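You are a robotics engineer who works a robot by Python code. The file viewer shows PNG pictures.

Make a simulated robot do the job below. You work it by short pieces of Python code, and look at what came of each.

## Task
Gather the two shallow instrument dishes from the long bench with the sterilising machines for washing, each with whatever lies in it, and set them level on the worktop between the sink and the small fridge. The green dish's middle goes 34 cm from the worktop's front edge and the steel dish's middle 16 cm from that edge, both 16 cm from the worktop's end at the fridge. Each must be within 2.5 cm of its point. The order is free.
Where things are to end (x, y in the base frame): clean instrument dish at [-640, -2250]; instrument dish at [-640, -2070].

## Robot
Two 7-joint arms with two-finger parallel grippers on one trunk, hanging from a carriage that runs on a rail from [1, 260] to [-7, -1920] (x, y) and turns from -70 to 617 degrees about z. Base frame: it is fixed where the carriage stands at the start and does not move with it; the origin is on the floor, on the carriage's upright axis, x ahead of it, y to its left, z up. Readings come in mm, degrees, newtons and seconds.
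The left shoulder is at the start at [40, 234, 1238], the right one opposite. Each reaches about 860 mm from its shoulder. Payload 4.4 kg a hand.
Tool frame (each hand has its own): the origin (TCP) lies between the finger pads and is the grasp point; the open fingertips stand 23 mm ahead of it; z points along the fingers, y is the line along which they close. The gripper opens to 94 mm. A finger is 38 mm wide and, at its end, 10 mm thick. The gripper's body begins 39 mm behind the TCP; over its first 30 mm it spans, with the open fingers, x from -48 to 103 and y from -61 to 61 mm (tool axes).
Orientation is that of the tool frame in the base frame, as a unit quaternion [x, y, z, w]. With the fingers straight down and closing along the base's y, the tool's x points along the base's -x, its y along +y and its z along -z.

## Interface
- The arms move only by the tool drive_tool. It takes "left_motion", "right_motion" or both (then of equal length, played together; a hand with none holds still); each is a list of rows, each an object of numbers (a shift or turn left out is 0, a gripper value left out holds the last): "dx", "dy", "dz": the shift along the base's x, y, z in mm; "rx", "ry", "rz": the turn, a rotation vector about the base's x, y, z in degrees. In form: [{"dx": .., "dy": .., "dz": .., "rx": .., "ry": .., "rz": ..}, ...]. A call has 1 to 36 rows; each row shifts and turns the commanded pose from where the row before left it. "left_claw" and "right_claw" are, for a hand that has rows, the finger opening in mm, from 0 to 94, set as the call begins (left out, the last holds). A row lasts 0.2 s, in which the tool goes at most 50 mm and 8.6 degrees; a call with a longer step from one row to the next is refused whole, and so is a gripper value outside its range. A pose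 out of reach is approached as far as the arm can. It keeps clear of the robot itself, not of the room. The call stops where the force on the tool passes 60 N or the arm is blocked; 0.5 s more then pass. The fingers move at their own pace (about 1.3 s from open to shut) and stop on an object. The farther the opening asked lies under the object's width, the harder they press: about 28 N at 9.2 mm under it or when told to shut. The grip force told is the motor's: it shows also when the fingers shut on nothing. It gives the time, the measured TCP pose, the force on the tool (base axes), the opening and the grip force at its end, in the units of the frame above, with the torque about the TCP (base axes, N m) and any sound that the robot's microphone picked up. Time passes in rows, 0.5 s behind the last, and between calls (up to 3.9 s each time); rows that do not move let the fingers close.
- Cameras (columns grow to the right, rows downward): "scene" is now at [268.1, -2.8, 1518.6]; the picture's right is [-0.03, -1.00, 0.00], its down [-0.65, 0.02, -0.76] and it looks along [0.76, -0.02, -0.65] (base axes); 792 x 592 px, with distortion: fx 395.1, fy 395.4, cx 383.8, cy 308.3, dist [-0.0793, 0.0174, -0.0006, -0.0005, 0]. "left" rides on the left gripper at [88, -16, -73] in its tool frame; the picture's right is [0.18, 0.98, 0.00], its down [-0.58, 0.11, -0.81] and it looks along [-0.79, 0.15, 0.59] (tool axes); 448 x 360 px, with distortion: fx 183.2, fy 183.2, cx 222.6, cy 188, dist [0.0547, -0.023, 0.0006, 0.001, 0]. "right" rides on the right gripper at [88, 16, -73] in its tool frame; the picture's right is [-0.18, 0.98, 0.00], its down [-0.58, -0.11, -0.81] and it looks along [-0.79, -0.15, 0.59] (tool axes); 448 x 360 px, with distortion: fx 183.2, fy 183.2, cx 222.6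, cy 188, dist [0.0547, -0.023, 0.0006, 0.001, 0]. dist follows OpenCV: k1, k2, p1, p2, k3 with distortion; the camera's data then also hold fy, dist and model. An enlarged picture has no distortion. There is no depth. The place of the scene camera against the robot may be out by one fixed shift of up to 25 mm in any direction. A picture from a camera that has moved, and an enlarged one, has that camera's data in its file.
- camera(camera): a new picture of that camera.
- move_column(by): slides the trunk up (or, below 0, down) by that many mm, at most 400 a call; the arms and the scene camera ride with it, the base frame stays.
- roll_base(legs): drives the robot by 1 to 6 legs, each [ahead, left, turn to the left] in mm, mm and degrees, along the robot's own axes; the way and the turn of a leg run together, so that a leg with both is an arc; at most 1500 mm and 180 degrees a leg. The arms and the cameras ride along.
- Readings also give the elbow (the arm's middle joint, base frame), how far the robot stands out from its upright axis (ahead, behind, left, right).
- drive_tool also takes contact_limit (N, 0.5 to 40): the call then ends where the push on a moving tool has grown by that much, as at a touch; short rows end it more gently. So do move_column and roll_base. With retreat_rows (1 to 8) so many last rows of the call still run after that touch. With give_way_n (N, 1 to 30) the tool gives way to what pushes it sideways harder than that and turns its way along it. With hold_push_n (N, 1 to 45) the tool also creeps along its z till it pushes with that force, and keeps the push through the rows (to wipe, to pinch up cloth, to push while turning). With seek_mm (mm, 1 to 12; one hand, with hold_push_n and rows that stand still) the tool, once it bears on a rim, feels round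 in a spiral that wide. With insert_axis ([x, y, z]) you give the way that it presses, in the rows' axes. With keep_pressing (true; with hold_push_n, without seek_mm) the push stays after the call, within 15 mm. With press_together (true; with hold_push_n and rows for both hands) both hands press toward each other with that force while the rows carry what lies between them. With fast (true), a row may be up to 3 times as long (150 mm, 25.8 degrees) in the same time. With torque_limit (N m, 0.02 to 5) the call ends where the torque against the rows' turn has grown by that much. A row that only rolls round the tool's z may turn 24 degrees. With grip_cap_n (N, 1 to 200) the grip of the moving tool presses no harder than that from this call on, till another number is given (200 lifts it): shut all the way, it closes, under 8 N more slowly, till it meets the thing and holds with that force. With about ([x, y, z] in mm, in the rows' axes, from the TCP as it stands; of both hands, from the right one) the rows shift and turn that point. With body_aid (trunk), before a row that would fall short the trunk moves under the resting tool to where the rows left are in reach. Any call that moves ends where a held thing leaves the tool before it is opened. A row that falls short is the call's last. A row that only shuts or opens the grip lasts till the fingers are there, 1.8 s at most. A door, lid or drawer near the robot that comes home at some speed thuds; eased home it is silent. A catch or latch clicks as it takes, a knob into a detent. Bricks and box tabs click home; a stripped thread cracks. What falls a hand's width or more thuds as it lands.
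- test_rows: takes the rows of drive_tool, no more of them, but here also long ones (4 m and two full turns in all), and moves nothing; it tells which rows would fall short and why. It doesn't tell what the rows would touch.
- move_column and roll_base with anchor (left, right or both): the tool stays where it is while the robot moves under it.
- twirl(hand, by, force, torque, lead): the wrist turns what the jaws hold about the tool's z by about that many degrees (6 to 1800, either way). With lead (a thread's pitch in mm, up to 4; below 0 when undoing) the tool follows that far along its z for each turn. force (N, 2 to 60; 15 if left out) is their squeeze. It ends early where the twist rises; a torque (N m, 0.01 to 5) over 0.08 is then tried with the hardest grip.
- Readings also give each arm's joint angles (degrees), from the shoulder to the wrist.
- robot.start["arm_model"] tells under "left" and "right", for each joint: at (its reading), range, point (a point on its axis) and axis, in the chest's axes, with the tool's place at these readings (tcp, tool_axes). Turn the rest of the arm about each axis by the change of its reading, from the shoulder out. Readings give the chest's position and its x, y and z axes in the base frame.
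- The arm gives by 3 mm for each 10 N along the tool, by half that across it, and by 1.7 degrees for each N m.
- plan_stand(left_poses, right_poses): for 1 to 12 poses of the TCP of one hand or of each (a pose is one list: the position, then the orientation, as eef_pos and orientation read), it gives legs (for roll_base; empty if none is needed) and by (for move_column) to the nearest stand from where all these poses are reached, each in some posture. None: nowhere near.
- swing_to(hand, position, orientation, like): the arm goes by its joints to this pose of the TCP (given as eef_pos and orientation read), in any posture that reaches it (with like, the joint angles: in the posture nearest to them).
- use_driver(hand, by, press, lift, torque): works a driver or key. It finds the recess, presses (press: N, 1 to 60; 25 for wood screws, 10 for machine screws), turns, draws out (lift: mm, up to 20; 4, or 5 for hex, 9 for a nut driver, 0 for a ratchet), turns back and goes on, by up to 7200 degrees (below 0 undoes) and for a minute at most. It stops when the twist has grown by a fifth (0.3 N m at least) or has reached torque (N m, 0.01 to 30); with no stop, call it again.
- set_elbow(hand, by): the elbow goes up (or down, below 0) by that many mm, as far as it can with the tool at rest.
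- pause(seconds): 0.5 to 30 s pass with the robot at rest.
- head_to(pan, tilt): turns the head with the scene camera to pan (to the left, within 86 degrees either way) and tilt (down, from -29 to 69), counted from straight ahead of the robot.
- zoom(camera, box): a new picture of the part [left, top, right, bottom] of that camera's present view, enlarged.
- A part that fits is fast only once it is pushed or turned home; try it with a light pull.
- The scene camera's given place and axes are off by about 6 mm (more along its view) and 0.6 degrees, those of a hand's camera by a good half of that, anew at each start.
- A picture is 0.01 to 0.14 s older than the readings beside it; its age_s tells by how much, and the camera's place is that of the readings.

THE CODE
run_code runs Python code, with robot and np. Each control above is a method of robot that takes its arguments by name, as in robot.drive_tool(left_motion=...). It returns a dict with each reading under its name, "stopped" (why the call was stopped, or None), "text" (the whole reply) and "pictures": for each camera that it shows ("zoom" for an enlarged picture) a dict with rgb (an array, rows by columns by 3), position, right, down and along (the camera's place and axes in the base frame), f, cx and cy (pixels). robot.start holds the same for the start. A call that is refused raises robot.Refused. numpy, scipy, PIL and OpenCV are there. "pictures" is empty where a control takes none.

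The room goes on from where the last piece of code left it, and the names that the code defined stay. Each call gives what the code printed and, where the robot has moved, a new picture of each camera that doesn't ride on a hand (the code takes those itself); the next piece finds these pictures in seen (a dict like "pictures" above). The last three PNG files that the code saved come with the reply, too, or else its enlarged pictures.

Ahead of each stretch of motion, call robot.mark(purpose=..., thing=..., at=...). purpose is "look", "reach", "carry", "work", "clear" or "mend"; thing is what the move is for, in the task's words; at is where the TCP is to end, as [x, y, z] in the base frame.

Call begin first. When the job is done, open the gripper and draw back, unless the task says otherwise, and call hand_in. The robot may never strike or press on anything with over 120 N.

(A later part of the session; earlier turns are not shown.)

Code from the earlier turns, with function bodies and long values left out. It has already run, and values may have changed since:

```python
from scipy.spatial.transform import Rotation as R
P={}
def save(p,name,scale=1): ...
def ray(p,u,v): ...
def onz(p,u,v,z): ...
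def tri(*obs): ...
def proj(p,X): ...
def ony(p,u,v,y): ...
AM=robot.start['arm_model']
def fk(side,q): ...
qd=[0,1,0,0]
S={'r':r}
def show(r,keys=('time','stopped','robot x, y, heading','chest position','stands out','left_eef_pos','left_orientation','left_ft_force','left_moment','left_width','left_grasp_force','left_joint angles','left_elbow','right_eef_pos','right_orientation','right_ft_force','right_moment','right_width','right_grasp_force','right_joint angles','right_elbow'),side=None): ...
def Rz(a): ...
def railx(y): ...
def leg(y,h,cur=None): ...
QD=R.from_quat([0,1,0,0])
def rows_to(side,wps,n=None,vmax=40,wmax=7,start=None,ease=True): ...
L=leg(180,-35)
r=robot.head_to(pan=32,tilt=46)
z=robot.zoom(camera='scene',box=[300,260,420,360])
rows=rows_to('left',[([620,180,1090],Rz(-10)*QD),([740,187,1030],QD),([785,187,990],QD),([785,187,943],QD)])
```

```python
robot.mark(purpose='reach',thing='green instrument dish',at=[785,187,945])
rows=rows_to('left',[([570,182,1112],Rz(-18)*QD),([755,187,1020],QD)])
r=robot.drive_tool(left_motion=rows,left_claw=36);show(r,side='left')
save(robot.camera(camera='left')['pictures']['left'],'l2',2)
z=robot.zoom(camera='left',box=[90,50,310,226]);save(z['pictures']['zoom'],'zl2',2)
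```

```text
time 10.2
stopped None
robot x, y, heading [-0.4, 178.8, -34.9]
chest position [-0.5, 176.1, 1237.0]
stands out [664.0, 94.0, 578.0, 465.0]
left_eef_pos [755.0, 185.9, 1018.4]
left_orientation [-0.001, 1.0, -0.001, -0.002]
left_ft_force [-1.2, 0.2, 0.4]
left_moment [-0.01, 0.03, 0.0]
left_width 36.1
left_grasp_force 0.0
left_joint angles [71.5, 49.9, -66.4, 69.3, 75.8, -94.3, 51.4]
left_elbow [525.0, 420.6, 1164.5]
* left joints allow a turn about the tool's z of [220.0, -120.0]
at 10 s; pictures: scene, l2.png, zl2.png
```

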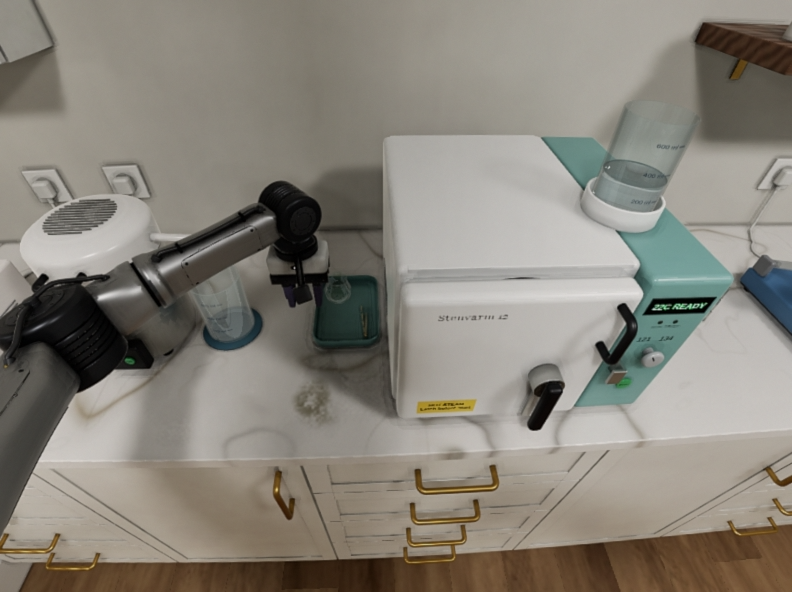

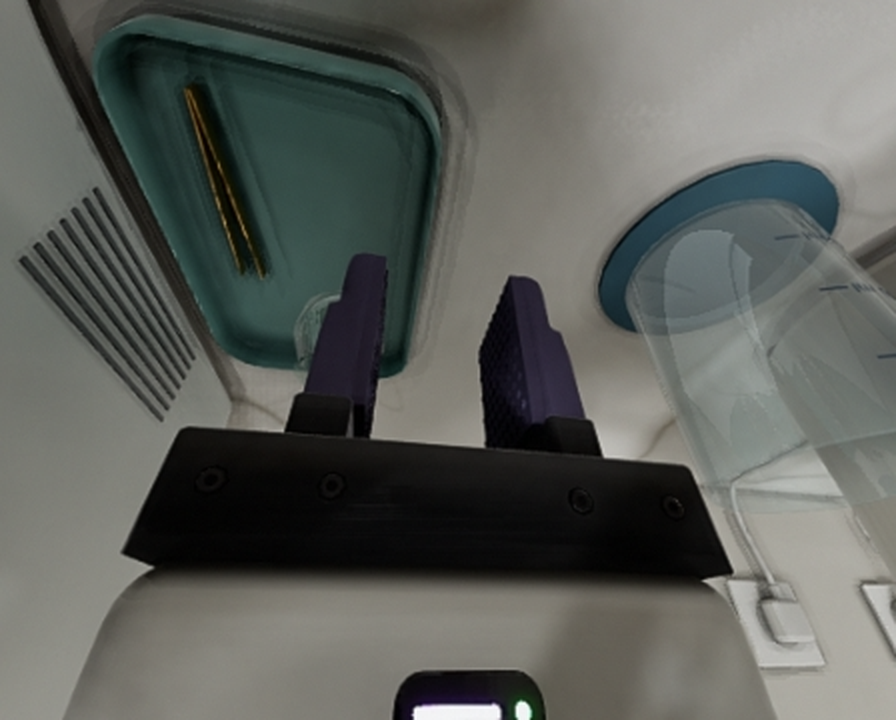

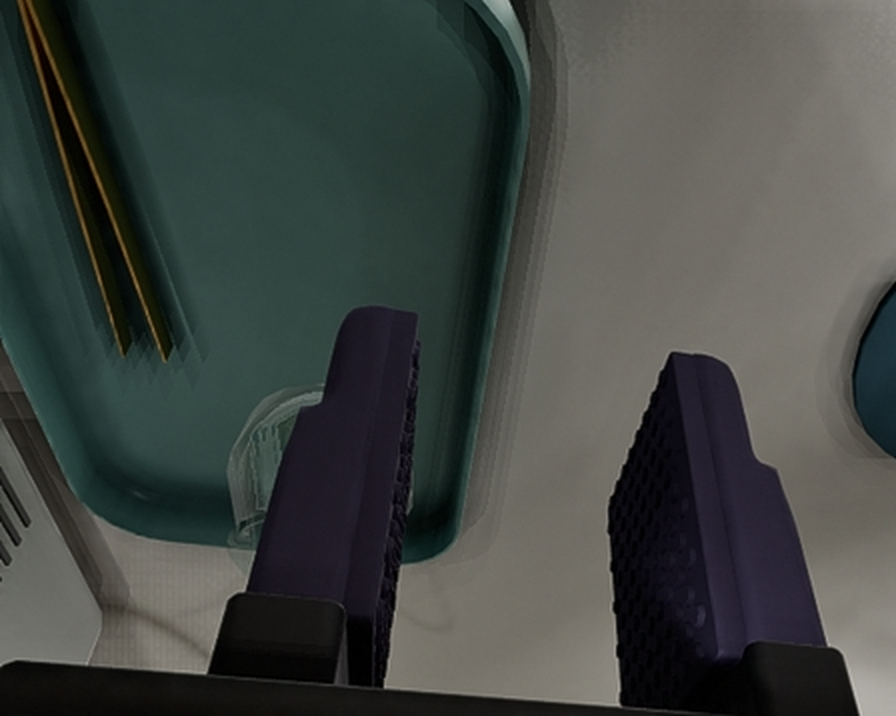

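```python
P['s4']=seen['scene']
z=robot.zoom(camera='scene',box=[265,255,397,355]);P['z4']=z['pictures']['zoom'];save(P['z4'],'z4',1.5)
z=robot.zoom(camera='left',box=[40,0,240,160]);save(z['pictures']['zoom'],'zl2b',2)
print(tri((P['zl2'],167/2,360/2),(P['zl0'],140,251),(P['z0'],472,283),(P['z3'],401,254)))
print(tri((P['zl2'],125/2,356/2),(P['zl0'],119,250),(P['z0'],494,283),(P['z3'],433,252)))
print(tri((P['zl2'],167/2,360/2),(P['zl0'],140,251)))
print(tri((P['zl2'],167/2,360/2),(P['z3'],401,254)))
for zz in (930,935,940,945):
    print(zz,[onz(P['zl2'],u/2,v/2,zz) for u,v in [(527,120),(492,330),(463,510),(200,545),(20,385)]], [onz(P['l2'],u/2,v/2,zz) for u,v in [(200,45),(350,80)]])
```

```text
(array([811.3,  97.2, 927.1]), [4.7, 2.8, 1.1, 2.3])
(array([811.2,  86.3, 927.6]), [4.7, 2.8, 1.6, 1.9])
(array([827.5,  90.3, 915. ]), [1.6, 1.6])
(array([806.2,  98.9, 935.2]), [2.7, 2.7])
930 [array([737.4, 178.9, 930. ]), array([788.9, 178.9, 930. ]), array([861.3, 179.3, 930. ]), array([897.7,  90.5, 930. ]), array([831.1,  53.9, 930. ])] [array([717.5,  94.7, 930. ]), array([717.5, 143.3, 930. ])]
935 [array([735.2, 178.5, 935. ]), array([785.1, 178.6, 935. ]), array([855.3, 178.9, 935. ]), array([890.6,  92.9, 935. ]), array([826.1,  57.4, 935. ])] [array([716.,  97., 935.]), array([716., 144., 935.])]
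940 [array([733.1, 178.2, 940. ]), array([781.4, 178.2, 940. ]), array([849.3, 178.6, 940. ]), array([883.5,  95.3, 940. ]), array([821. ,  60.9, 940. ])] [array([714.4,  99.2, 940. ]), array([714.5, 144.8, 940. ])]
945 [array([730.9, 177.9, 945. ]), array([777.7, 177.9, 945. ]), array([843.4, 178.2, 945. ]), array([876.4,  97.7, 945. ]), array([816. ,  64.4, 945. ])] [array([712.9, 101.5, 945. ]), array([712.9, 145.6, 945. ])]
at 10 s; pictures: z4.png, zl2b.png
```

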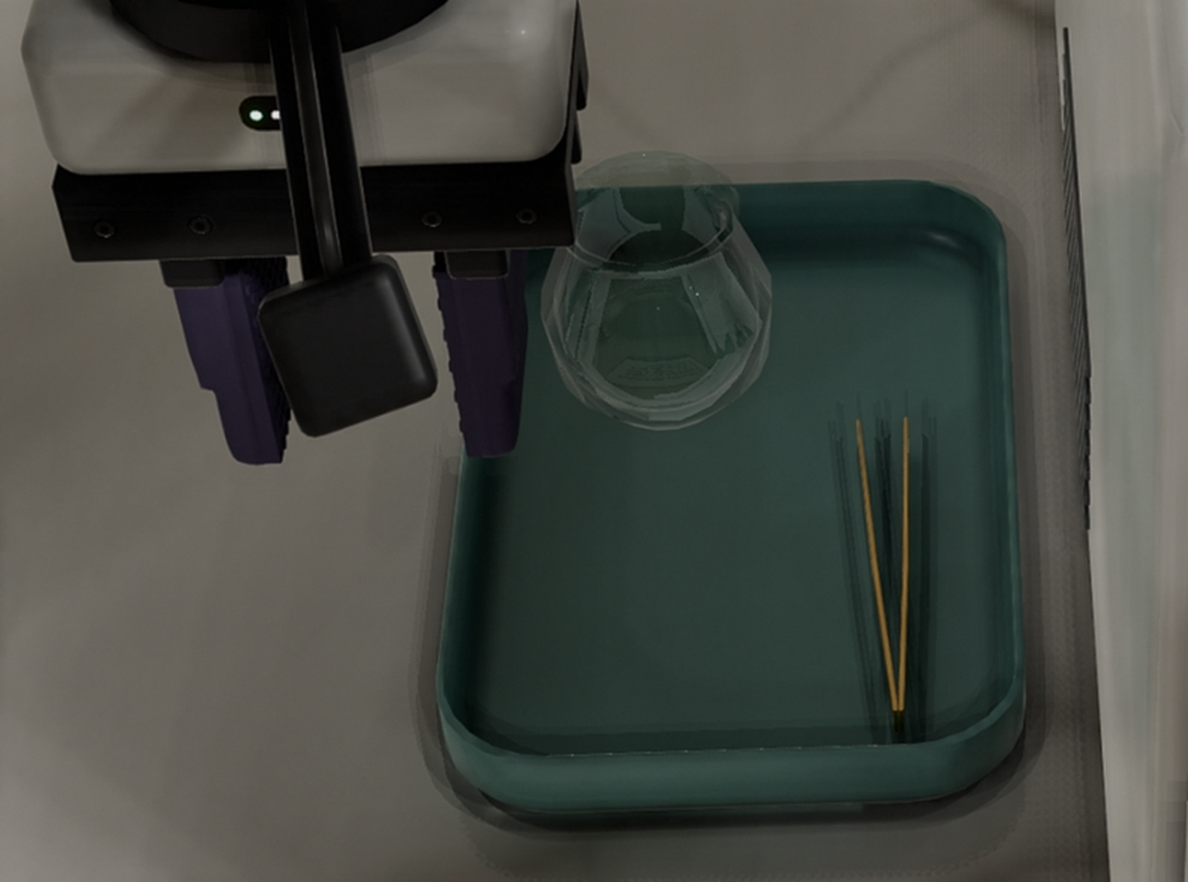

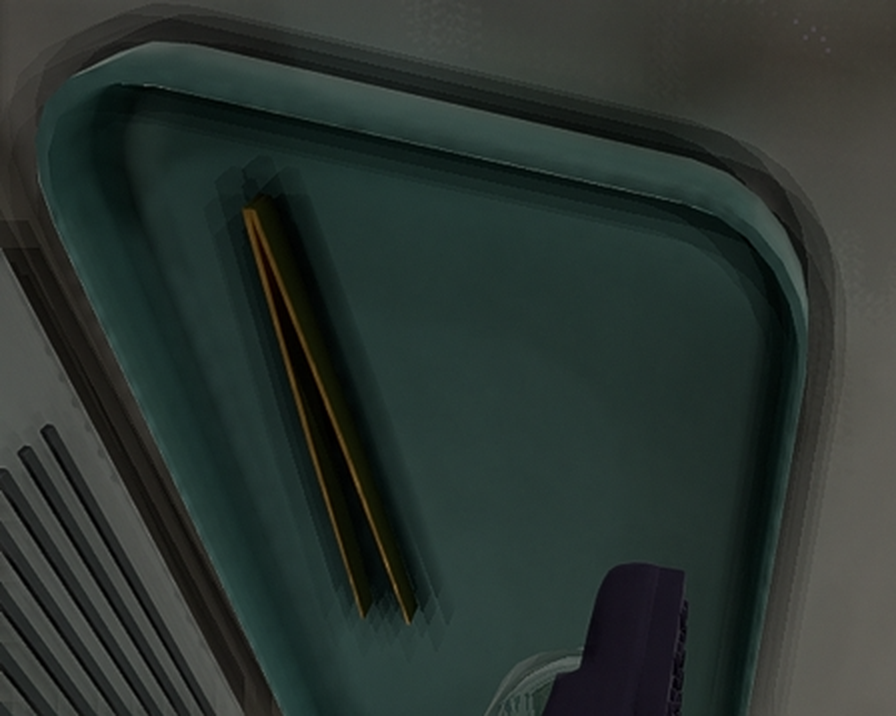

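```python
r=S['r'];p0=np.array(r['left_eef_pos']);R0=R.from_quat(r['left_orientation'])
for t in ([19,18,23],[19,-18,23],[-19,18,23],[-19,-18,23],[88,-16,-73]):
    X=p0+R0.apply(t);print(t,X,proj(P['z4'],X)*1.5,proj(P['zl2'],X)*2 if t[0]<80 else '')
from scipy.optimize import least_squares
def corr(p,c):
    q=dict(p);M=np.array([p['right'],p['down'],p['along']]).T
    q['position']=np.array(p['position'])+M@c[:3]
    M2=M@R.from_rotvec(np.radians(c[3:6])).as_matrix()
    q['right'],q['down'],q['along']=M2.T
    return q
obs={
 'tipA':[('zl2',167/2,360/2),('zl0',140,251),('z0',472,283),('z3',401,254),('z4',858/1.5,421/1.5),('zl2b',409/2,623/2)],
 'tipB':[('zl2',125/2,356/2),('zl0',119,250),('z0',494,283),('z3',433,252),('z4',906/1.5,418/1.5),('zl2b',363/2,616/2)],
 'hinge':[('zl2b',249/2,210/2),('z4',899/1.5,709/1.5),('z0',472,430),('z3',428,447),('l1',493/2,347/2)],
 'stain':[('s0',264,463),('s3',312,402),('l0',355/2,281/2),('l1',543/2,212/2)],
 'hdl':[('s0',227,540),('l0',431/2,172/2),('s3',278,472),('l1',590/2,24/2)],
 'spout':[('s0',158,302),('s3',203,248)],
 'coaster':[('s0',195,382),('l0',475/2,392/2),('s3',233,329),('l2',718/2,247/2)],
}
def cams(x): return {k:corr(P[k],x[:6] if 'l' not in k else x[6:12]) for k in set(o[0] for v in obs.values() for o in v)}
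names=list(obs)
X0=np.concatenate([tri(*[(P[k],u,v) for k,u,v in obs[n]])[0] for n in names])
known=[('z4',282/1.5,463/1.5,p0+R0.apply([17,18,23])),('z4',468/1.5,458/1.5,p0+R0.apply([17,-18,23])),('zl2',417/2,313/2,p0+R0.apply([17,-18,23])),('zl2',671/2,352/2,p0+R0.apply([17,18,23]))]
def res(x):
    C=cams(x);out=list(x[:3]/12)+list(x[3:6]/0.6)+list(x[6:9]/3)+list(x[9:12]/0.35)
    for i,n in enumerate(names):
        X=x[12+3*i:15+3*i]
        for k,u,v in obs[n]:
            o,d=ray(C[k],u,v);e=np.cross(X-o,d);out+=list(e/(1.0 if n in('tipA','tipB','hinge') else 4))
    for k,u,v,X in known:
        o,d=ray(C[k],u,v);out+=list(np.cross(X-o,d)/2)
    return np.array(out)
sol=least_squares(res,np.r_[np.zeros(12),X0]);x=sol.x;CS,CL=x[:6],x[6:12]
print(np.round(x[:12],2).tolist(),sol.cost);print(dict(zip(names,x[12:].reshape(-1,3))))
C=cams(x)
for zz in (925,930,935,940,945):
    print(zz,[onz(C['zl2'],u/2,v/2,zz) for u,v in [(527,120),(463,510),(200,545),(20,385)]], [onz(C['zl2b'],u/2,v/2,zz) for u,v in [(400,144)]])
    print('   ',[onz(C['z4'],u/1.5,v/1.5,zz) for u,v in [(441,660),(800,182),(1015,450),(700,750)]])
```

```text
[19, 18, 23] [735.9 203.8 995.4] [[339.9 462.2]] [[683.8 338.2]]
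[19, -18, 23] [735.9 167.8 995.5] [[515.3 455.6]] [[449.8 300.8]]
[-19, 18, 23] [773.9 203.9 995.3] [[356.6 335.2]] [[617.9 497.4]]
[-19, -18, 23] [773.9 167.9 995.4] [[525.8 329. ]] [[431.2 474. ]]
[88, -16, -73] [ 667.3  169.9 1091.8] [[416.1 351.8]] 
[7.93, 1.35, 7.59, 0.29, 0.12, -0.16, 2.97, -0.88, 1.2, -0.14, -0.34, 0.51] 6.807256645344402
{'tipA': array([829.2,  89.8, 911.6]), 'tipB': array([828.5,  78.4, 912.5]), 'hinge': array([737.1,  81.5, 912.5]), 'stain': array([604.3, 177.1, 894.2]), 'hdl': array([519.6, 244.3, 802.6]), 'spout': array([ 768. ,  342.6, 1113.8]), 'coaster': array([770. , 347.7, 906.7])}
925 [array([739.2, 182. , 925. ]), array([866.3, 181.2, 925. ]), array([902.2,  90. , 925. ]), array([833.5,  53.5, 925. ])] [array([718.7, 114.1, 925. ])]
    [array([745.3, 181.9, 925. ]), array([902.1, 103.5, 925. ]), array([804.6,  52.9, 925. ]), array([717. , 124.2, 925. ])]
930 [array([737.1, 181.7, 930. ]), array([860.3, 180.9, 930. ]), array([895.1,  92.5, 930. ]), array([828.5,  57. , 930. ])] [array([717.2, 115.8, 930. ])]
    [array([740.9, 180.9, 930. ]), array([896.3, 103.2, 930. ]), array([799.6,  53.1, 930. ]), array([712.8, 123.8, 930. ])]
935 [array([734.9, 181.4, 935. ]), array([854.3, 180.6, 935. ]), array([888. ,  94.9, 935. ]), array([823.5,  60.6, 935. ])] [array([715.6, 117.5, 935. ])]
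    [array([736.5, 180. , 935. ]), array([890.5, 103. , 935. ]), array([794.7,  53.3, 935. ]), array([708.6, 123.3, 935. ])]
940 [array([732.7, 181.1, 940. ]), array([848.3, 180.3, 940. ]), array([880.9,  97.4, 940. ]), array([818.5,  64.1, 940. ])] [array([714.1, 119.3, 940. ])]
    [array([732.1, 179. , 940. ]), array([884.8, 102.7, 940. ]), array([789.8,  53.4, 940. ]), array([704.5, 122.9, 940. ])]
945 [array([730.6, 180.7, 945. ]), array([842.3, 180. , 945. ]), array([873.9,  99.8, 945. ]), array([813.5,  67.7, 945. ])] [array([712.5, 121. , 945. ])]
    [array([727.6, 178.1, 945. ]), array([879. , 102.4, 945. ]), array([784.9,  53.6, 945. ]), array([700.3, 122.4, 945. ])]
at 10 s; pictures: none, as the robot has not moved
```

```python
print('glass belly',onz(C['z4'],657/1.5,325/1.5,920),'top',[onz(C['z4'],654/1.5,212/1.5,zz) for zz in (945,950,955,960)],[onz(C['z0'],370,180,zz) for zz in (945,950,955,960)])
print('glass near edge',onz(C['zl2'],300/2,388/2,915),onz(C['z4'],660/1.5,430/1.5,910))
robot.mark(purpose='reach',thing='green instrument dish',at=[802,181,929])
rows=rows_to('left',[([792,182,990],QD),([802,182,962],QD)],vmax=30)
r=robot.drive_tool(left_motion=rows,left_claw=26);show(r,side='left')
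save(robot.camera(camera='left')['pictures']['left'],'l3',2)
z=robot.zoom(camera='scene',box=[265,255,397,355]);save(z['pictures']['zoom'],'z5',1.5)
```

```text
glass belly [856.3 138.5 920. ] top [array([869.5, 137.6, 945. ]), array([863.8, 137. , 950. ]), array([858.1, 136.4, 955. ]), array([852.5, 135.8, 960. ])] [array([868.7, 140.8, 945. ]), array([863.5, 139.5, 950. ]), array([858.2, 138.2, 955. ]), array([853. , 136.8, 960. ])]
glass near edge [830.2 128.3 915. ] [829.9 137.7 910. ]
time 11.6
stopped None
robot x, y, heading [-0.4, 178.8, -34.9]
chest position [-0.4, 176.1, 1237.0]
stands out [704.0, 94.0, 540.0, 465.0]
left_eef_pos [802.8, 182.4, 965.2]
left_orientation [0.003, 1.0, -0.002, 0.003]
left_ft_force [0.9, -0.3, -0.2]
left_moment [0.02, -0.01, 0.02]
left_width 26.1
left_grasp_force 0.0
left_joint angles [70.7, 41.2, -67.0, 48.4, 72.6, -87.4, 39.1]
left_elbow [532.6, 366.1, 1149.6]
* left joints allow a turn about the tool's z of [210.0, -130.0]
at 12 s; pictures: scene, l3.png, z5.png
```

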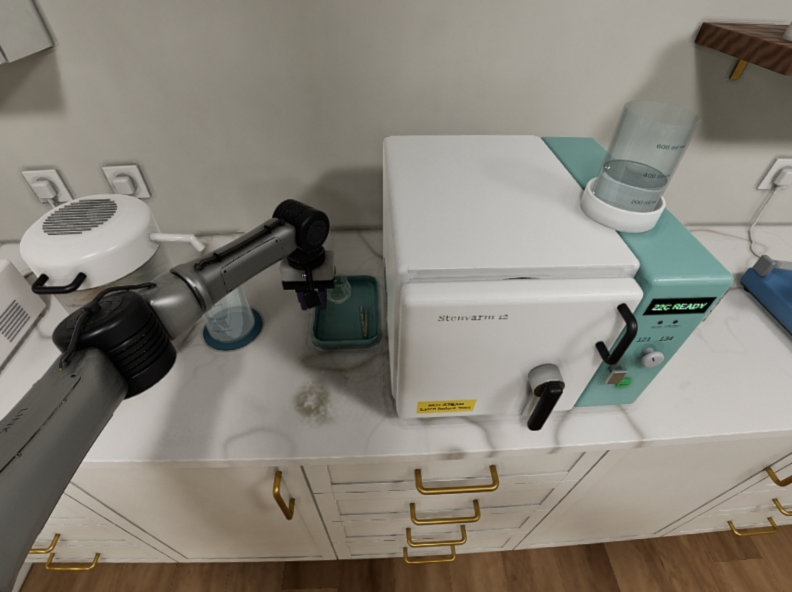

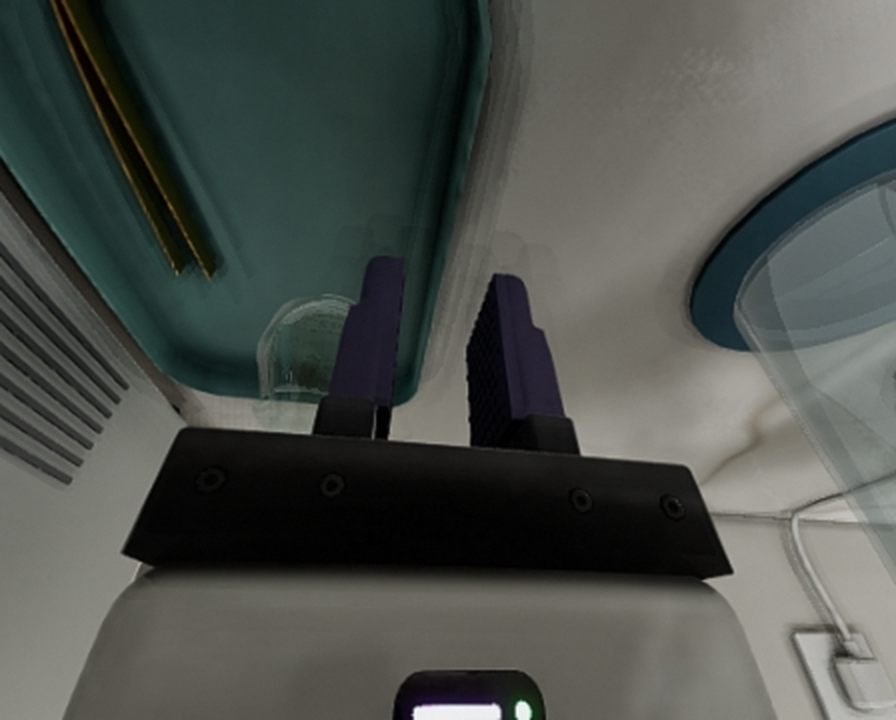

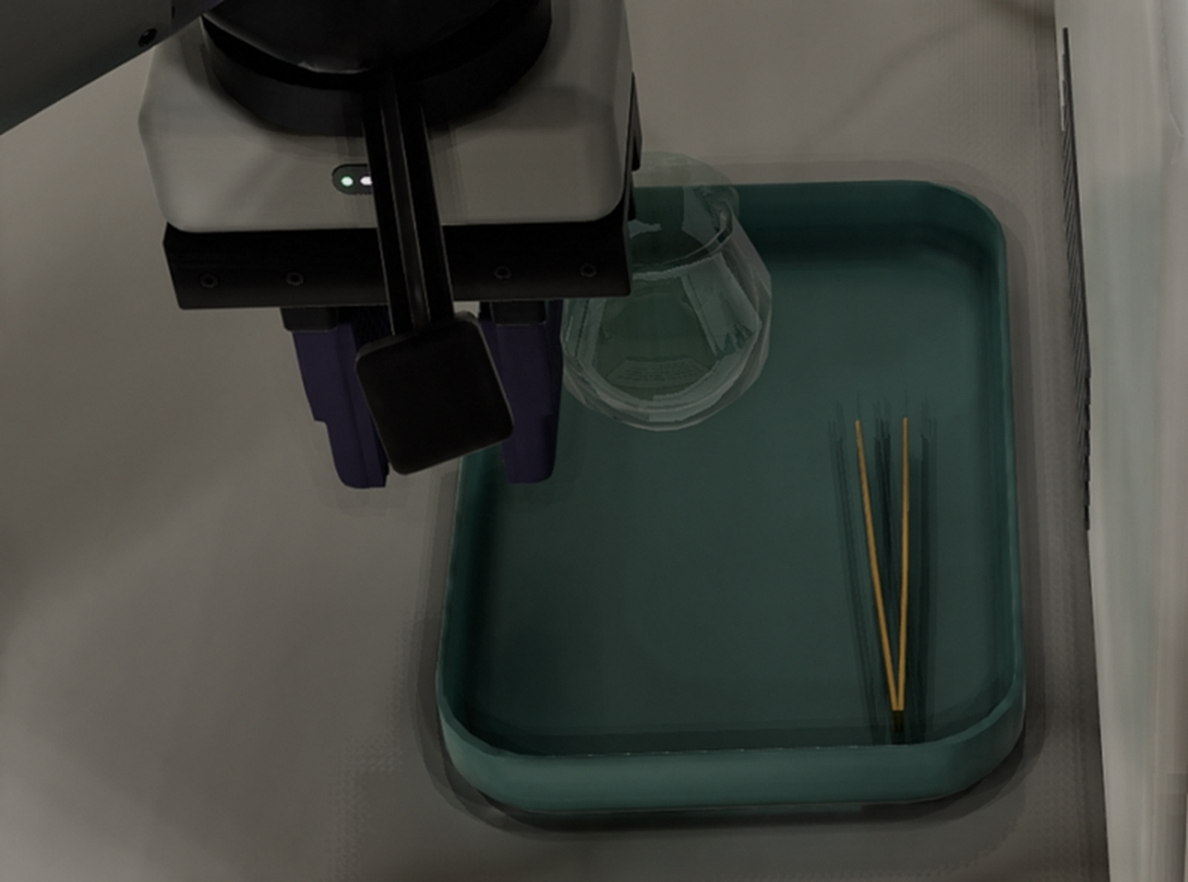

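```python
c3=corr(P['l3'],CL);c2=corr(P['zl2'],CL)
print(tri((c3,210/2,278/2),(c2,167/2,360/2),(C['z4'],858/1.5,421/1.5)),tri((c3,210/2,278/2),(c2,167/2,360/2)))
for zz in (920,925,930):print(zz,[onz(c3,u/2,v/2,zz) for u,v in [(490,60),(456,215),(420,370),(260,399),(60,237)]])
robot.mark(purpose='reach',thing='green instrument dish',at=[802,181,930])
rows=[dict(dy=-0.3,dz=-7.0)]*5
r=robot.drive_tool(left_motion=rows,contact_limit=4);show(r,side='left')
save(robot.camera(camera='left')['pictures']['left'],'l4',2)
z=robot.zoom(camera='scene',box=[265,255,397,355]);save(z['pictures']['zoom'],'z6',1.5)
```

```text
(array([830.3,  89.9, 911.4]), [1.2, 0.7, 0.6]) (array([831.8,  89. , 910.1]), [1.0, 1.0])
920 [array([742.1, 184.2, 920. ]), array([781.9, 183.7, 920. ]), array([869.1, 181.5, 920. ]), array([912.5,  93.5, 920. ]), array([813.9,  50.7, 920. ])]
925 [array([740.9, 183.5, 925. ]), array([779., 183., 925.]), array([862.4, 181. , 925. ]), array([903.9,  96.7, 925. ]), array([809.6,  55.9, 925. ])]
930 [array([739.8, 182.9, 930. ]), array([776.1, 182.4, 930. ]), array([855.7, 180.4, 930. ]), array([895.4, 100. , 930. ]), array([805.3,  61. , 930. ])]
time 13.4
stopped None
robot x, y, heading [-0.4, 178.8, -34.9]
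chest position [-0.5, 176.1, 1237.0]
stands out [705.0, 94.0, 534.0, 465.0]
left_eef_pos [800.7, 180.2, 928.7]
left_orientation [0.003, 1.0, -0.002, 0.003]
left_ft_force [0.6, 0.3, 0.8]
left_moment [-0.01, 0.0, 0.02]
left_width 26.1
left_grasp_force 0.1
left_joint angles [68.1, 39.3, -66.7, 45.0, 71.9, -84.0, 37.7]
left_elbow [528.8, 357.8, 1134.7]
* left joints allow a turn about the tool's z of [210.0, -130.0]
at 13 s; pictures: scene, l4.png, z6.png
```

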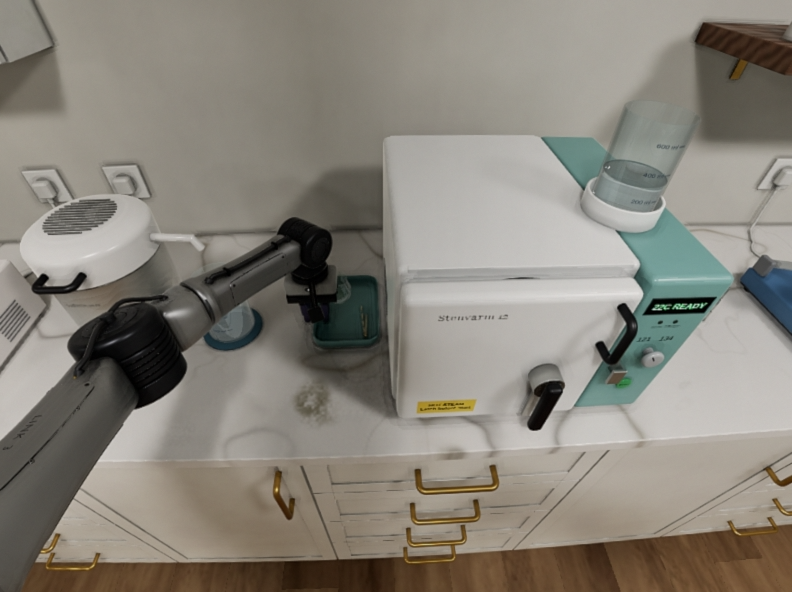

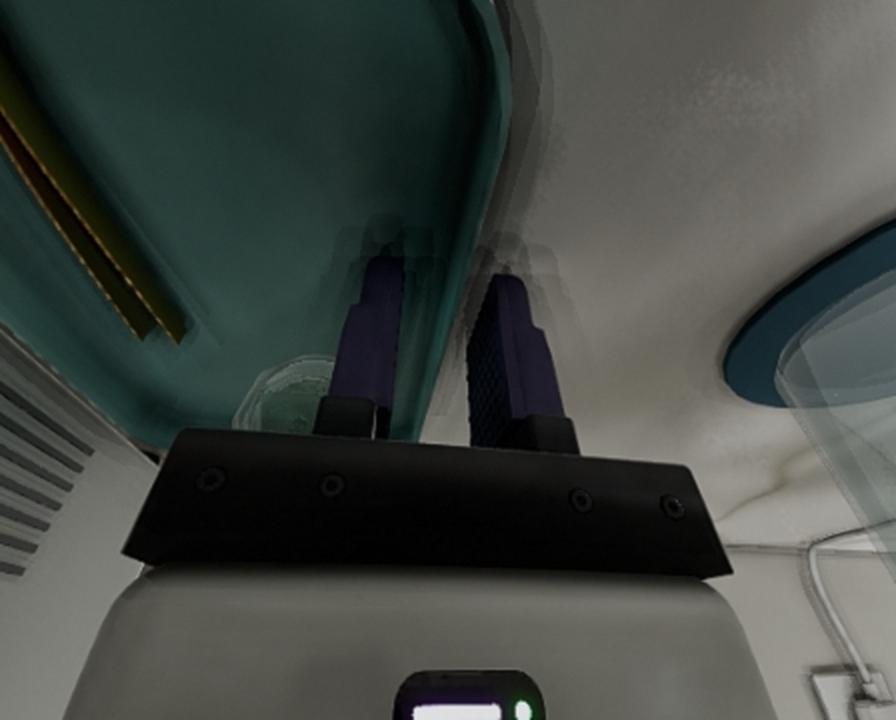

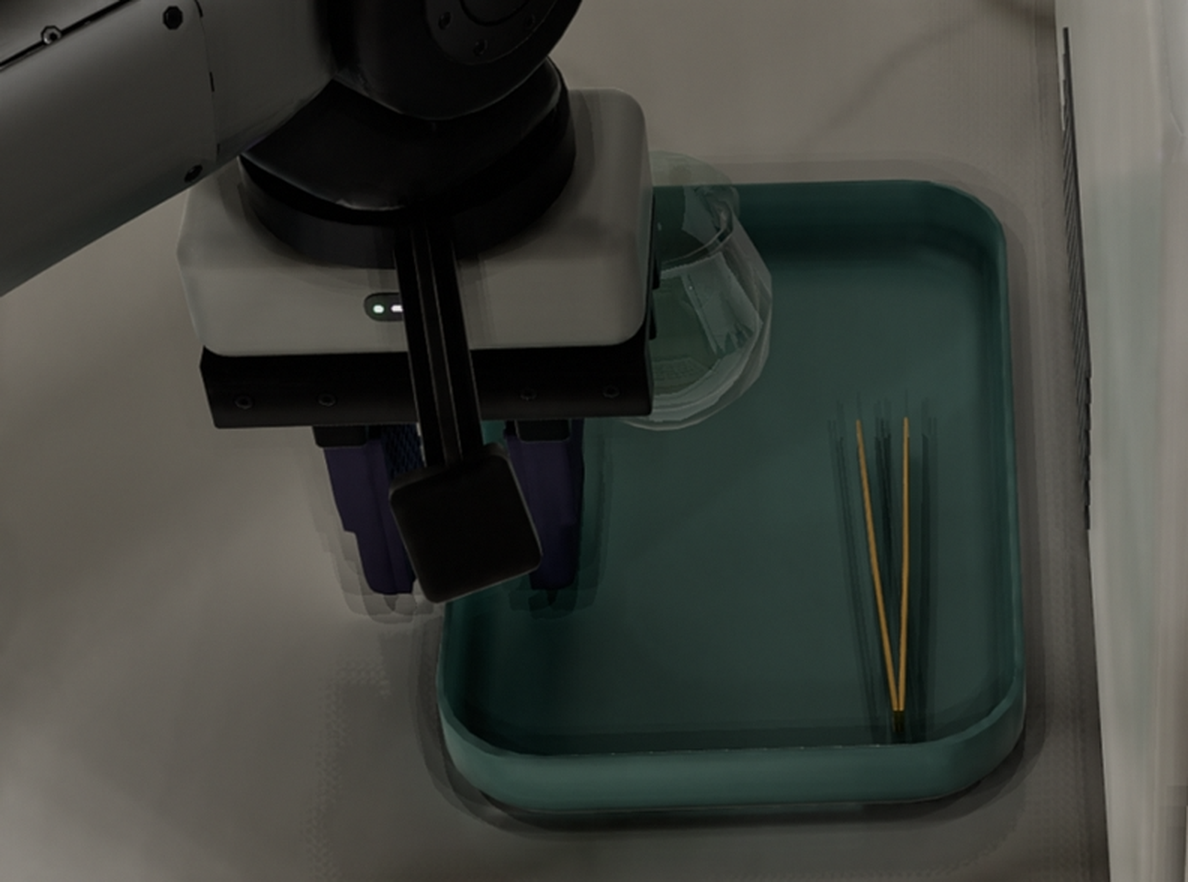

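```python
c4=corr(P['l4'],CL)
for zz in (920,925,930):print(zz,[onz(c4,u/2,v/2,zz) for u,v in [(510,110),(466,290),(422,430)]])
r=robot.drive_tool(left_motion=[dict(dy=1.2,dz=1.0),{},{},{},{},{}],left_claw=0);show(r,side='left')
save(robot.camera(camera='left')['pictures']['left'],'l5',2)
z=robot.zoom(camera='scene',box=[265,255,397,355]);save(z['pictures']['zoom'],'z7',1.5)
```

```text
920 [array([738.8, 183.9, 920. ]), array([781.5, 185.1, 920. ]), array([867.5, 182.9, 920. ])]
925 [array([737.2, 182.9, 925. ]), array([777.3, 184. , 925. ]), array([857.9, 182. , 925. ])]
930 [array([735.7, 181.9, 930. ]), array([773.1, 182.9, 930. ]), array([848.3, 181. , 930. ])]
time 14.7
stopped None
robot x, y, heading [-0.4, 178.8, -34.9]
chest position [-0.5, 176.1, 1237.0]
stands out [704.0, 94.0, 535.0, 465.0]
left_eef_pos [801.5, 182.2, 930.5]
left_orientation [0.003, 1.0, -0.002, 0.003]
left_ft_force [0.2, 0.4, 0.8]
left_moment [0.01, -0.02, 0.05]
left_width 2.5
left_grasp_force 28.2
left_joint angles [68.1, 39.5, -66.7, 45.3, 71.9, -84.1, 37.8]
left_elbow [526.4, 356.5, 1133.9]
* left_mean force [-0.26, 0.05, -0.01]
* right_mean force [-0.03, 0.02, -0.01]
* left joints allow a turn about the tool's z of [210.0, -130.0]
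at 15 s; pictures: scene, l5.png, z7.png
```

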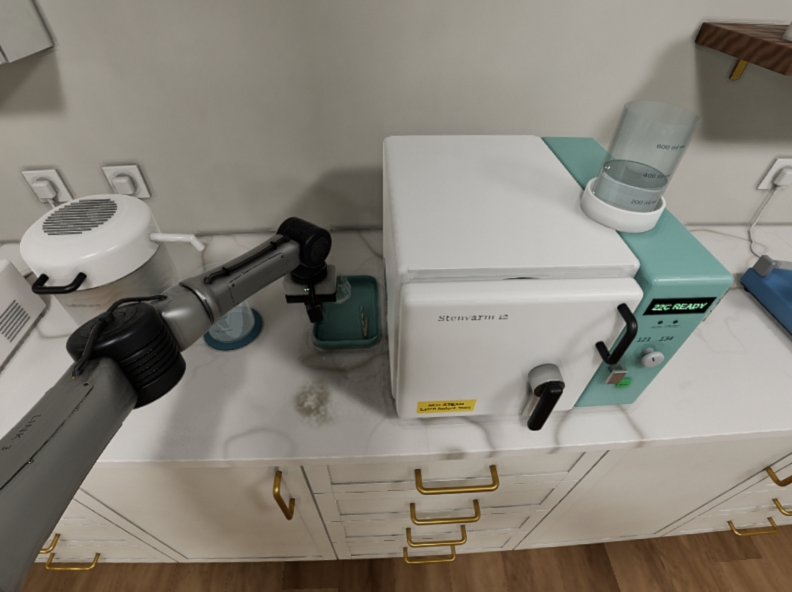

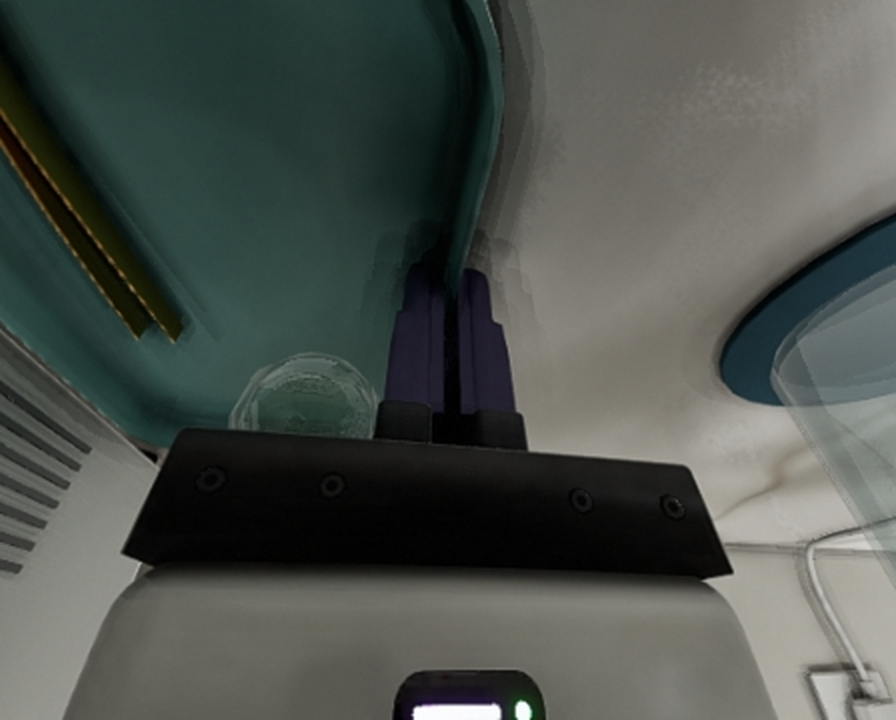

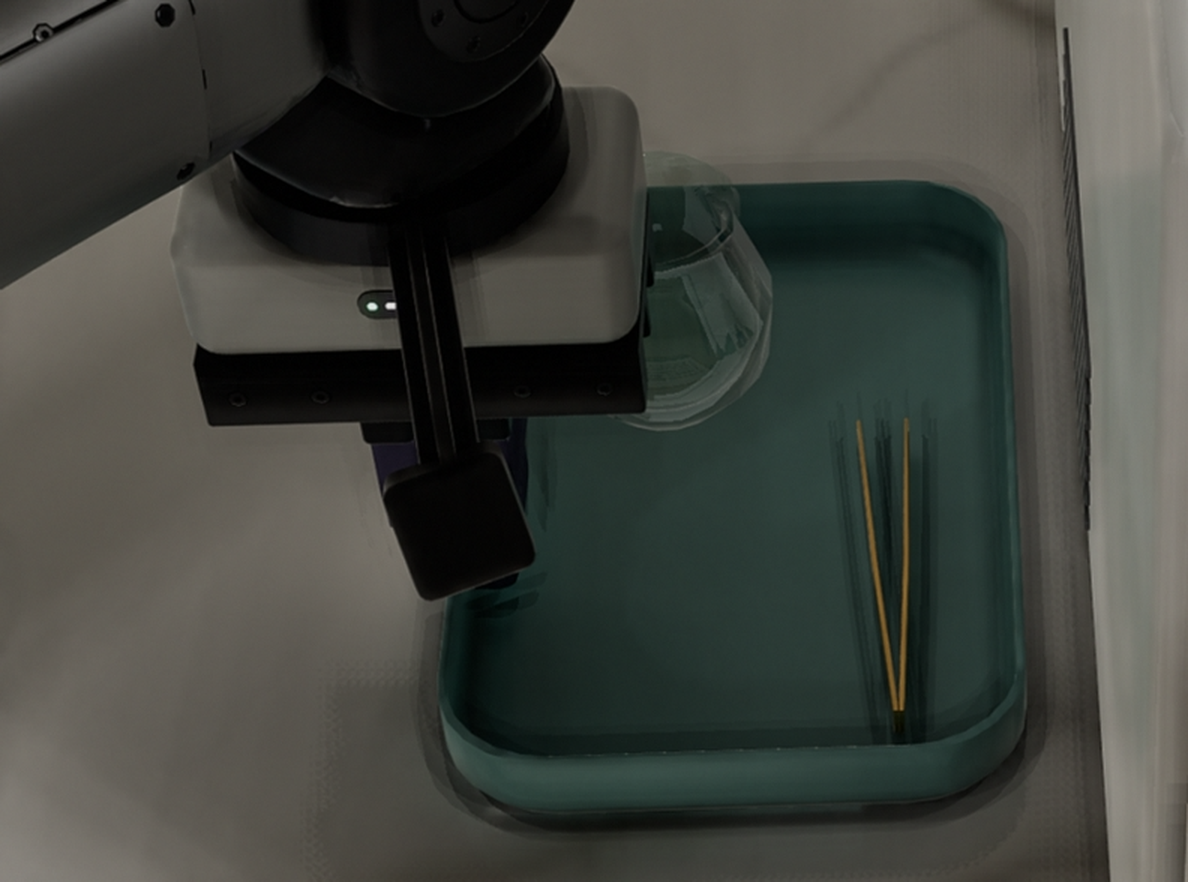

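```python
G0=(np.array(S['r']['left_eef_pos']),R.from_quat(S['r']['left_orientation']))
robot.mark(purpose='carry',thing='green instrument dish',at=[790,197,970])
rows=[dict(dz=3),dict(dz=5,dy=1),dict(dz=8,dy=3,dx=-1),dict(dz=10,dy=4,dx=-3),dict(dz=9,dy=4,dx=-4),dict(dz=5,dy=3,dx=-3)]
r=robot.drive_tool(left_motion=rows);show(r,side='left')
save(robot.camera(camera='left')['pictures']['left'],'l6',2)
z=robot.zoom(camera='scene',box=[265,245,397,345]);save(z['pictures']['zoom'],'z8',1.5)
```

```text
time 16.3
stopped None
robot x, y, heading [-0.4, 178.8, -34.9]
chest position [0.1, 175.6, 1237.5]
stands out [686.0, 94.0, 557.0, 466.0]
left_eef_pos [790.9, 196.3, 969.9]
left_orientation [0.003, 1.0, -0.002, 0.003]
left_ft_force [0.0, 0.7, 0.0]
left_moment [0.0, 0.01, 0.03]
left_width 4.5
left_grasp_force 0.1
left_joint angles [69.7, 45.4, -67.6, 55.5, 74.0, -87.8, 42.1]
left_elbow [529.4, 395.0, 1152.3]
* left joints allow a turn about the tool's z of [210.0, -130.0]
at 16 s; pictures: scene, l6.png, z8.png
```

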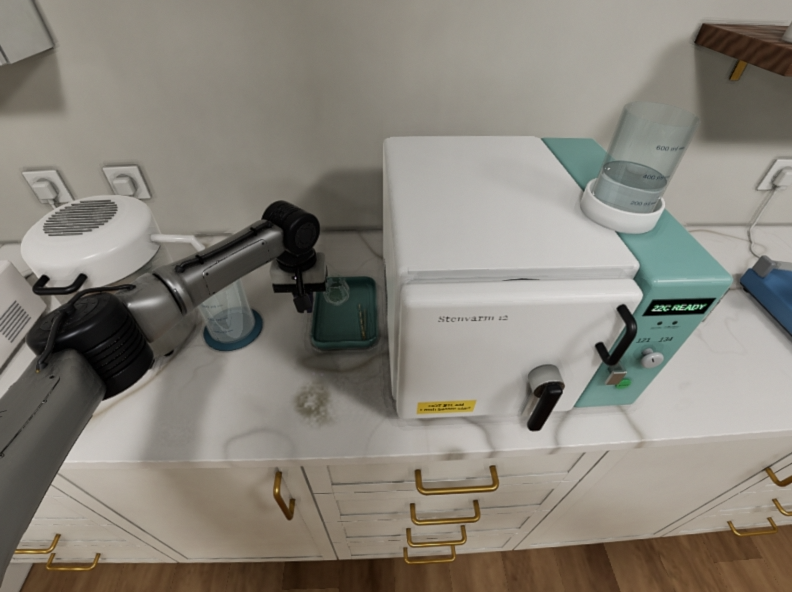

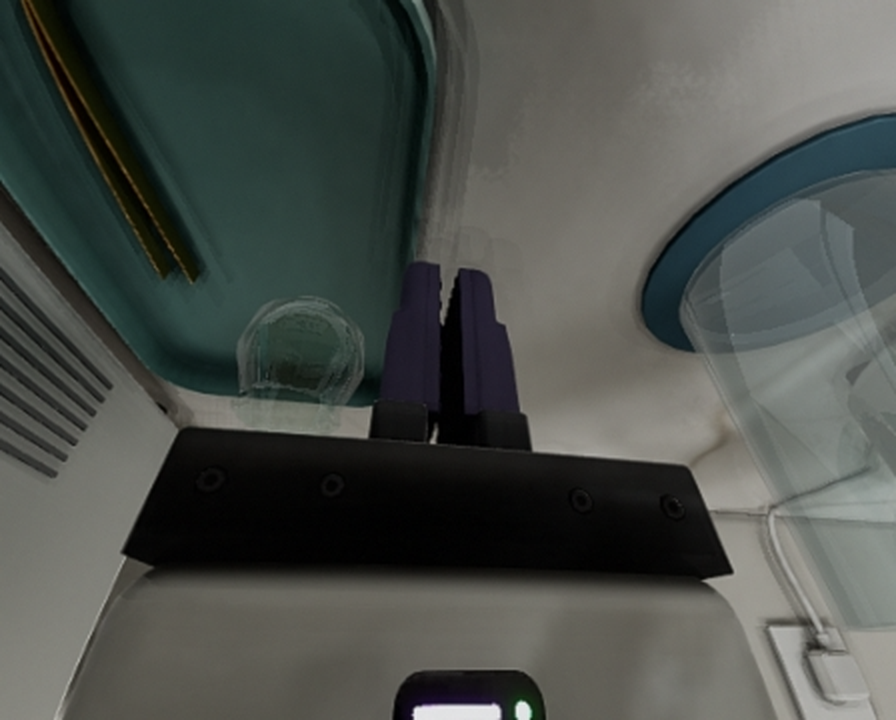

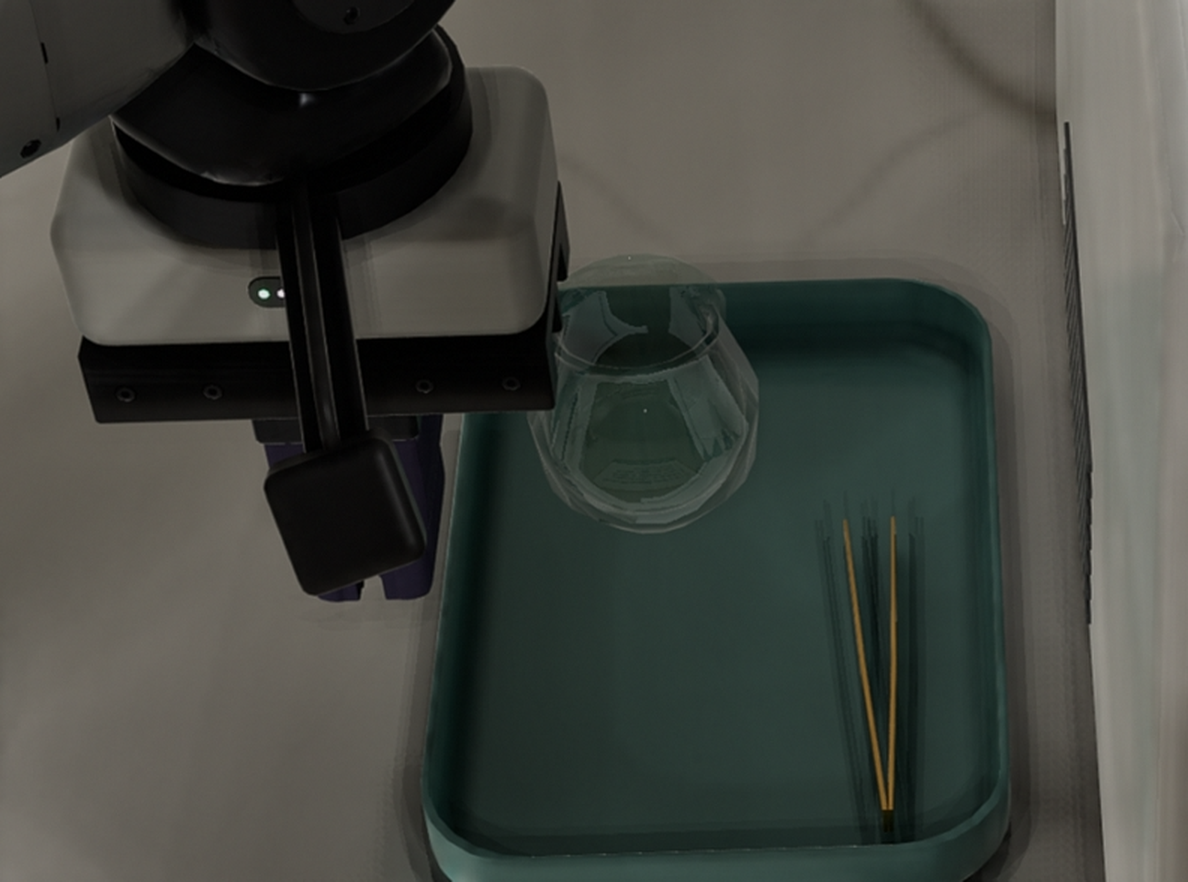

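```python
print(S['r']['text'])
c=robot.camera(camera='left');print(c['text']);print(c.keys())
save(c['pictures']['left'],'l7',2)
import inspect
try: print(inspect.getsource(type(robot))[:6000])
except Exception as e: print(e)
```

```text
time: 16.3
left_eef_pos: [790.9, 196.3, 969.9]
left_orientation: [0.003, 1.0, -0.002, 0.003]
left_ft_force: [0.0, 0.7, 0.0]
left_moment: [0.0, 0.01, 0.03]
left_width: 4.5
left_grasp_force: 0.1
left_joint angles: [69.7, 45.4, -67.6, 55.5, 74.0, -87.8, 42.1]
left_elbow: [529.4, 395.0, 1152.3]
right_eef_pos: [184.1, -73.9, 1120.2]
right_orientation: [0.299, 0.954, 0.0, 0.0]
right_ft_force: [-0.2, 0.9, 0.6]
right_moment: [-0.05, 0.02, -0.01]
right_width: 94.0
right_grasp_force: 0.0
right_joint angles: [71.5, 28.3, -61.2, 142.2, -84.6, 114.8, -69.0]
right_elbow: [80.7, -351.3, 1143.3]
left joints allow a turn about the tool's z of: [210.0, -130.0]
trunk travel left (down, up): [-375.0, 395.0]
robot x, y, heading: [-0.4, 178.8, -34.9]
stands out: [686.0, 94.0, 557.0, 466.0]
chest position: [0.1, 175.6, 1237.5]
chest axes: [[0.8208, -0.5712, 0.0], [0.5712, 0.8208, 0.0001], [-0.0001, -0.0001, 1.0]]
head pan, tilt: [32.0, 46.0]
taken
dict_keys(['stopped', 'text', 'taken', 'pictures'])
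class Robot:
    Refused = Refused

    def __init__(self):
        self._n = 0

    def _answer(self):
            nap()
        SLEPT[0] = 0.0
            got = json.load(f)
        self._n += 1
        if "refused" in got:
        return got

    def __getattr__(self, name):
        if name[0] == "_":

        def call(**given):

        return call
at 16 s; pictures: l7.png
```

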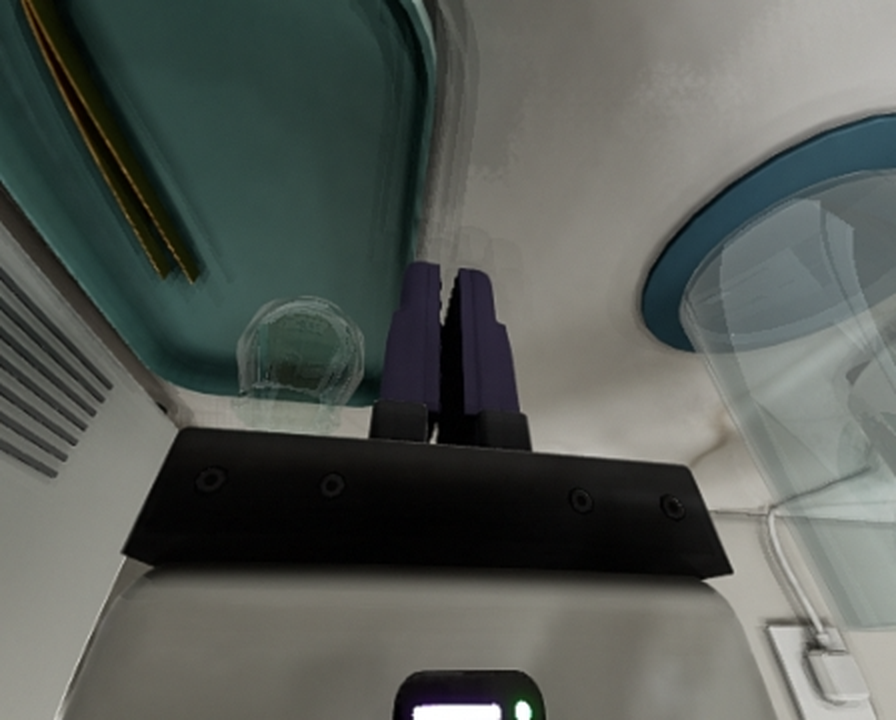

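```python
c7=corr(P['l7'],CL);c8=corr(P['z8'],CS)
print('tip',tri((c7,194/2,283/2),(c8,846/1.5,520/1.5)))
print([onz(c7,u/2,v/2,925) for u,v in [(435,100),(419,240),(300,400),(60,255)]])
print([onz(c8,u/1.5,v/1.5,925) for u,v in [(424,760),(450,530),(800,280),(1001,550),(700,851)]])
print('before',[onz(C['z4'],u/1.5,v/1.5,925) for u,v in [(441,660),(460,480),(800,182),(1015,450),(700,750)]])
print('glass',onz(c8,643/1.5,425/1.5,920))
```

```text
tip (array([828.3,  93.1, 911.4]), [0.3, 0.3])
[array([739.2, 187.2, 925. ]), array([780.6, 187.6, 925. ]), array([898.8, 130.4, 925. ]), array([810.1,  59.8, 925. ])]
[array([743.7, 185.9, 925. ]), array([815.1, 185.5, 925. ]), array([900.5, 103.8, 925. ]), array([802.7,  56.5, 925. ]), array([715. , 124.5, 925. ])]
before [array([745.3, 181.9, 925. ]), array([800.6, 181.7, 925. ]), array([902.1, 103.5, 925. ]), array([804.6,  52.9, 925. ]), array([717. , 124.2, 925. ])]
glass [854.3 142.2 920. ]
at 16 s; pictures: none, as the robot has not moved
```

```python
robot.mark(purpose='mend',thing='green instrument dish',at=[800,186,930])
rows=[dict(dx=4,dy=-4.5,dz=-2),dict(dx=4,dy=-4.5,dz=-5),dict(dx=2,dy=-1.5,dz=-7)]+[dict(dz=-6.6)]*4
r=robot.drive_tool(left_motion=rows,left_claw=22,contact_limit=4);show(r,side='left')
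if r['stopped'] is None:
    r=robot.drive_tool(left_motion=[{}]*5,left_claw=0);show(r,side='left')
save(robot.camera(camera='left')['pictures']['left'],'l8',2)
z=robot.zoom(camera='scene',box=[265,255,397,355]);save(z['pictures']['zoom'],'z9',1.5)
```

```text
time 18.7
stopped None
robot x, y, heading [-0.4, 178.8, -34.9]
chest position [0.1, 175.5, 1237.5]
stands out [701.0, 94.0, 538.0, 466.0]
left_eef_pos [801.1, 186.1, 929.7]
left_orientation [0.003, 1.0, -0.002, 0.003]
left_ft_force [0.0, 0.3, 0.3]
left_moment [0.01, 0.02, -0.01]
left_width 21.9
left_grasp_force 0.0
left_joint angles [67.9, 40.2, -67.5, 45.9, 72.6, -83.5, 37.9]
left_elbow [529.0, 362.1, 1135.4]
* left joints allow a turn about the tool's z of [210.0, -130.0]
time 20.4
stopped None
robot x, y, heading [-0.4, 178.8, -34.9]
chest position [0.0, 175.5, 1237.5]
stands out [701.0, 94.0, 538.0, 466.0]
left_eef_pos [801.0, 186.2, 929.6]
left_orientation [0.003, 1.0, -0.001, 0.003]
left_ft_force [-0.7, -0.4, 0.1]
left_moment [0.0, -0.14, 0.04]
left_width 2.3
left_grasp_force 28.4
left_joint angles [67.9, 40.2, -67.5, 45.9, 72.6, -83.6, 37.9]
left_elbow [529.0, 362.1, 1135.4]
* left_mean force [0.06, 0.1, 0.19]
* right_mean force [-0.15, -0.24, 0.25]
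* left joints allow a turn about the tool's z of [210.0, -130.0]
at 20 s; pictures: scene, l8.png, z9.png
```

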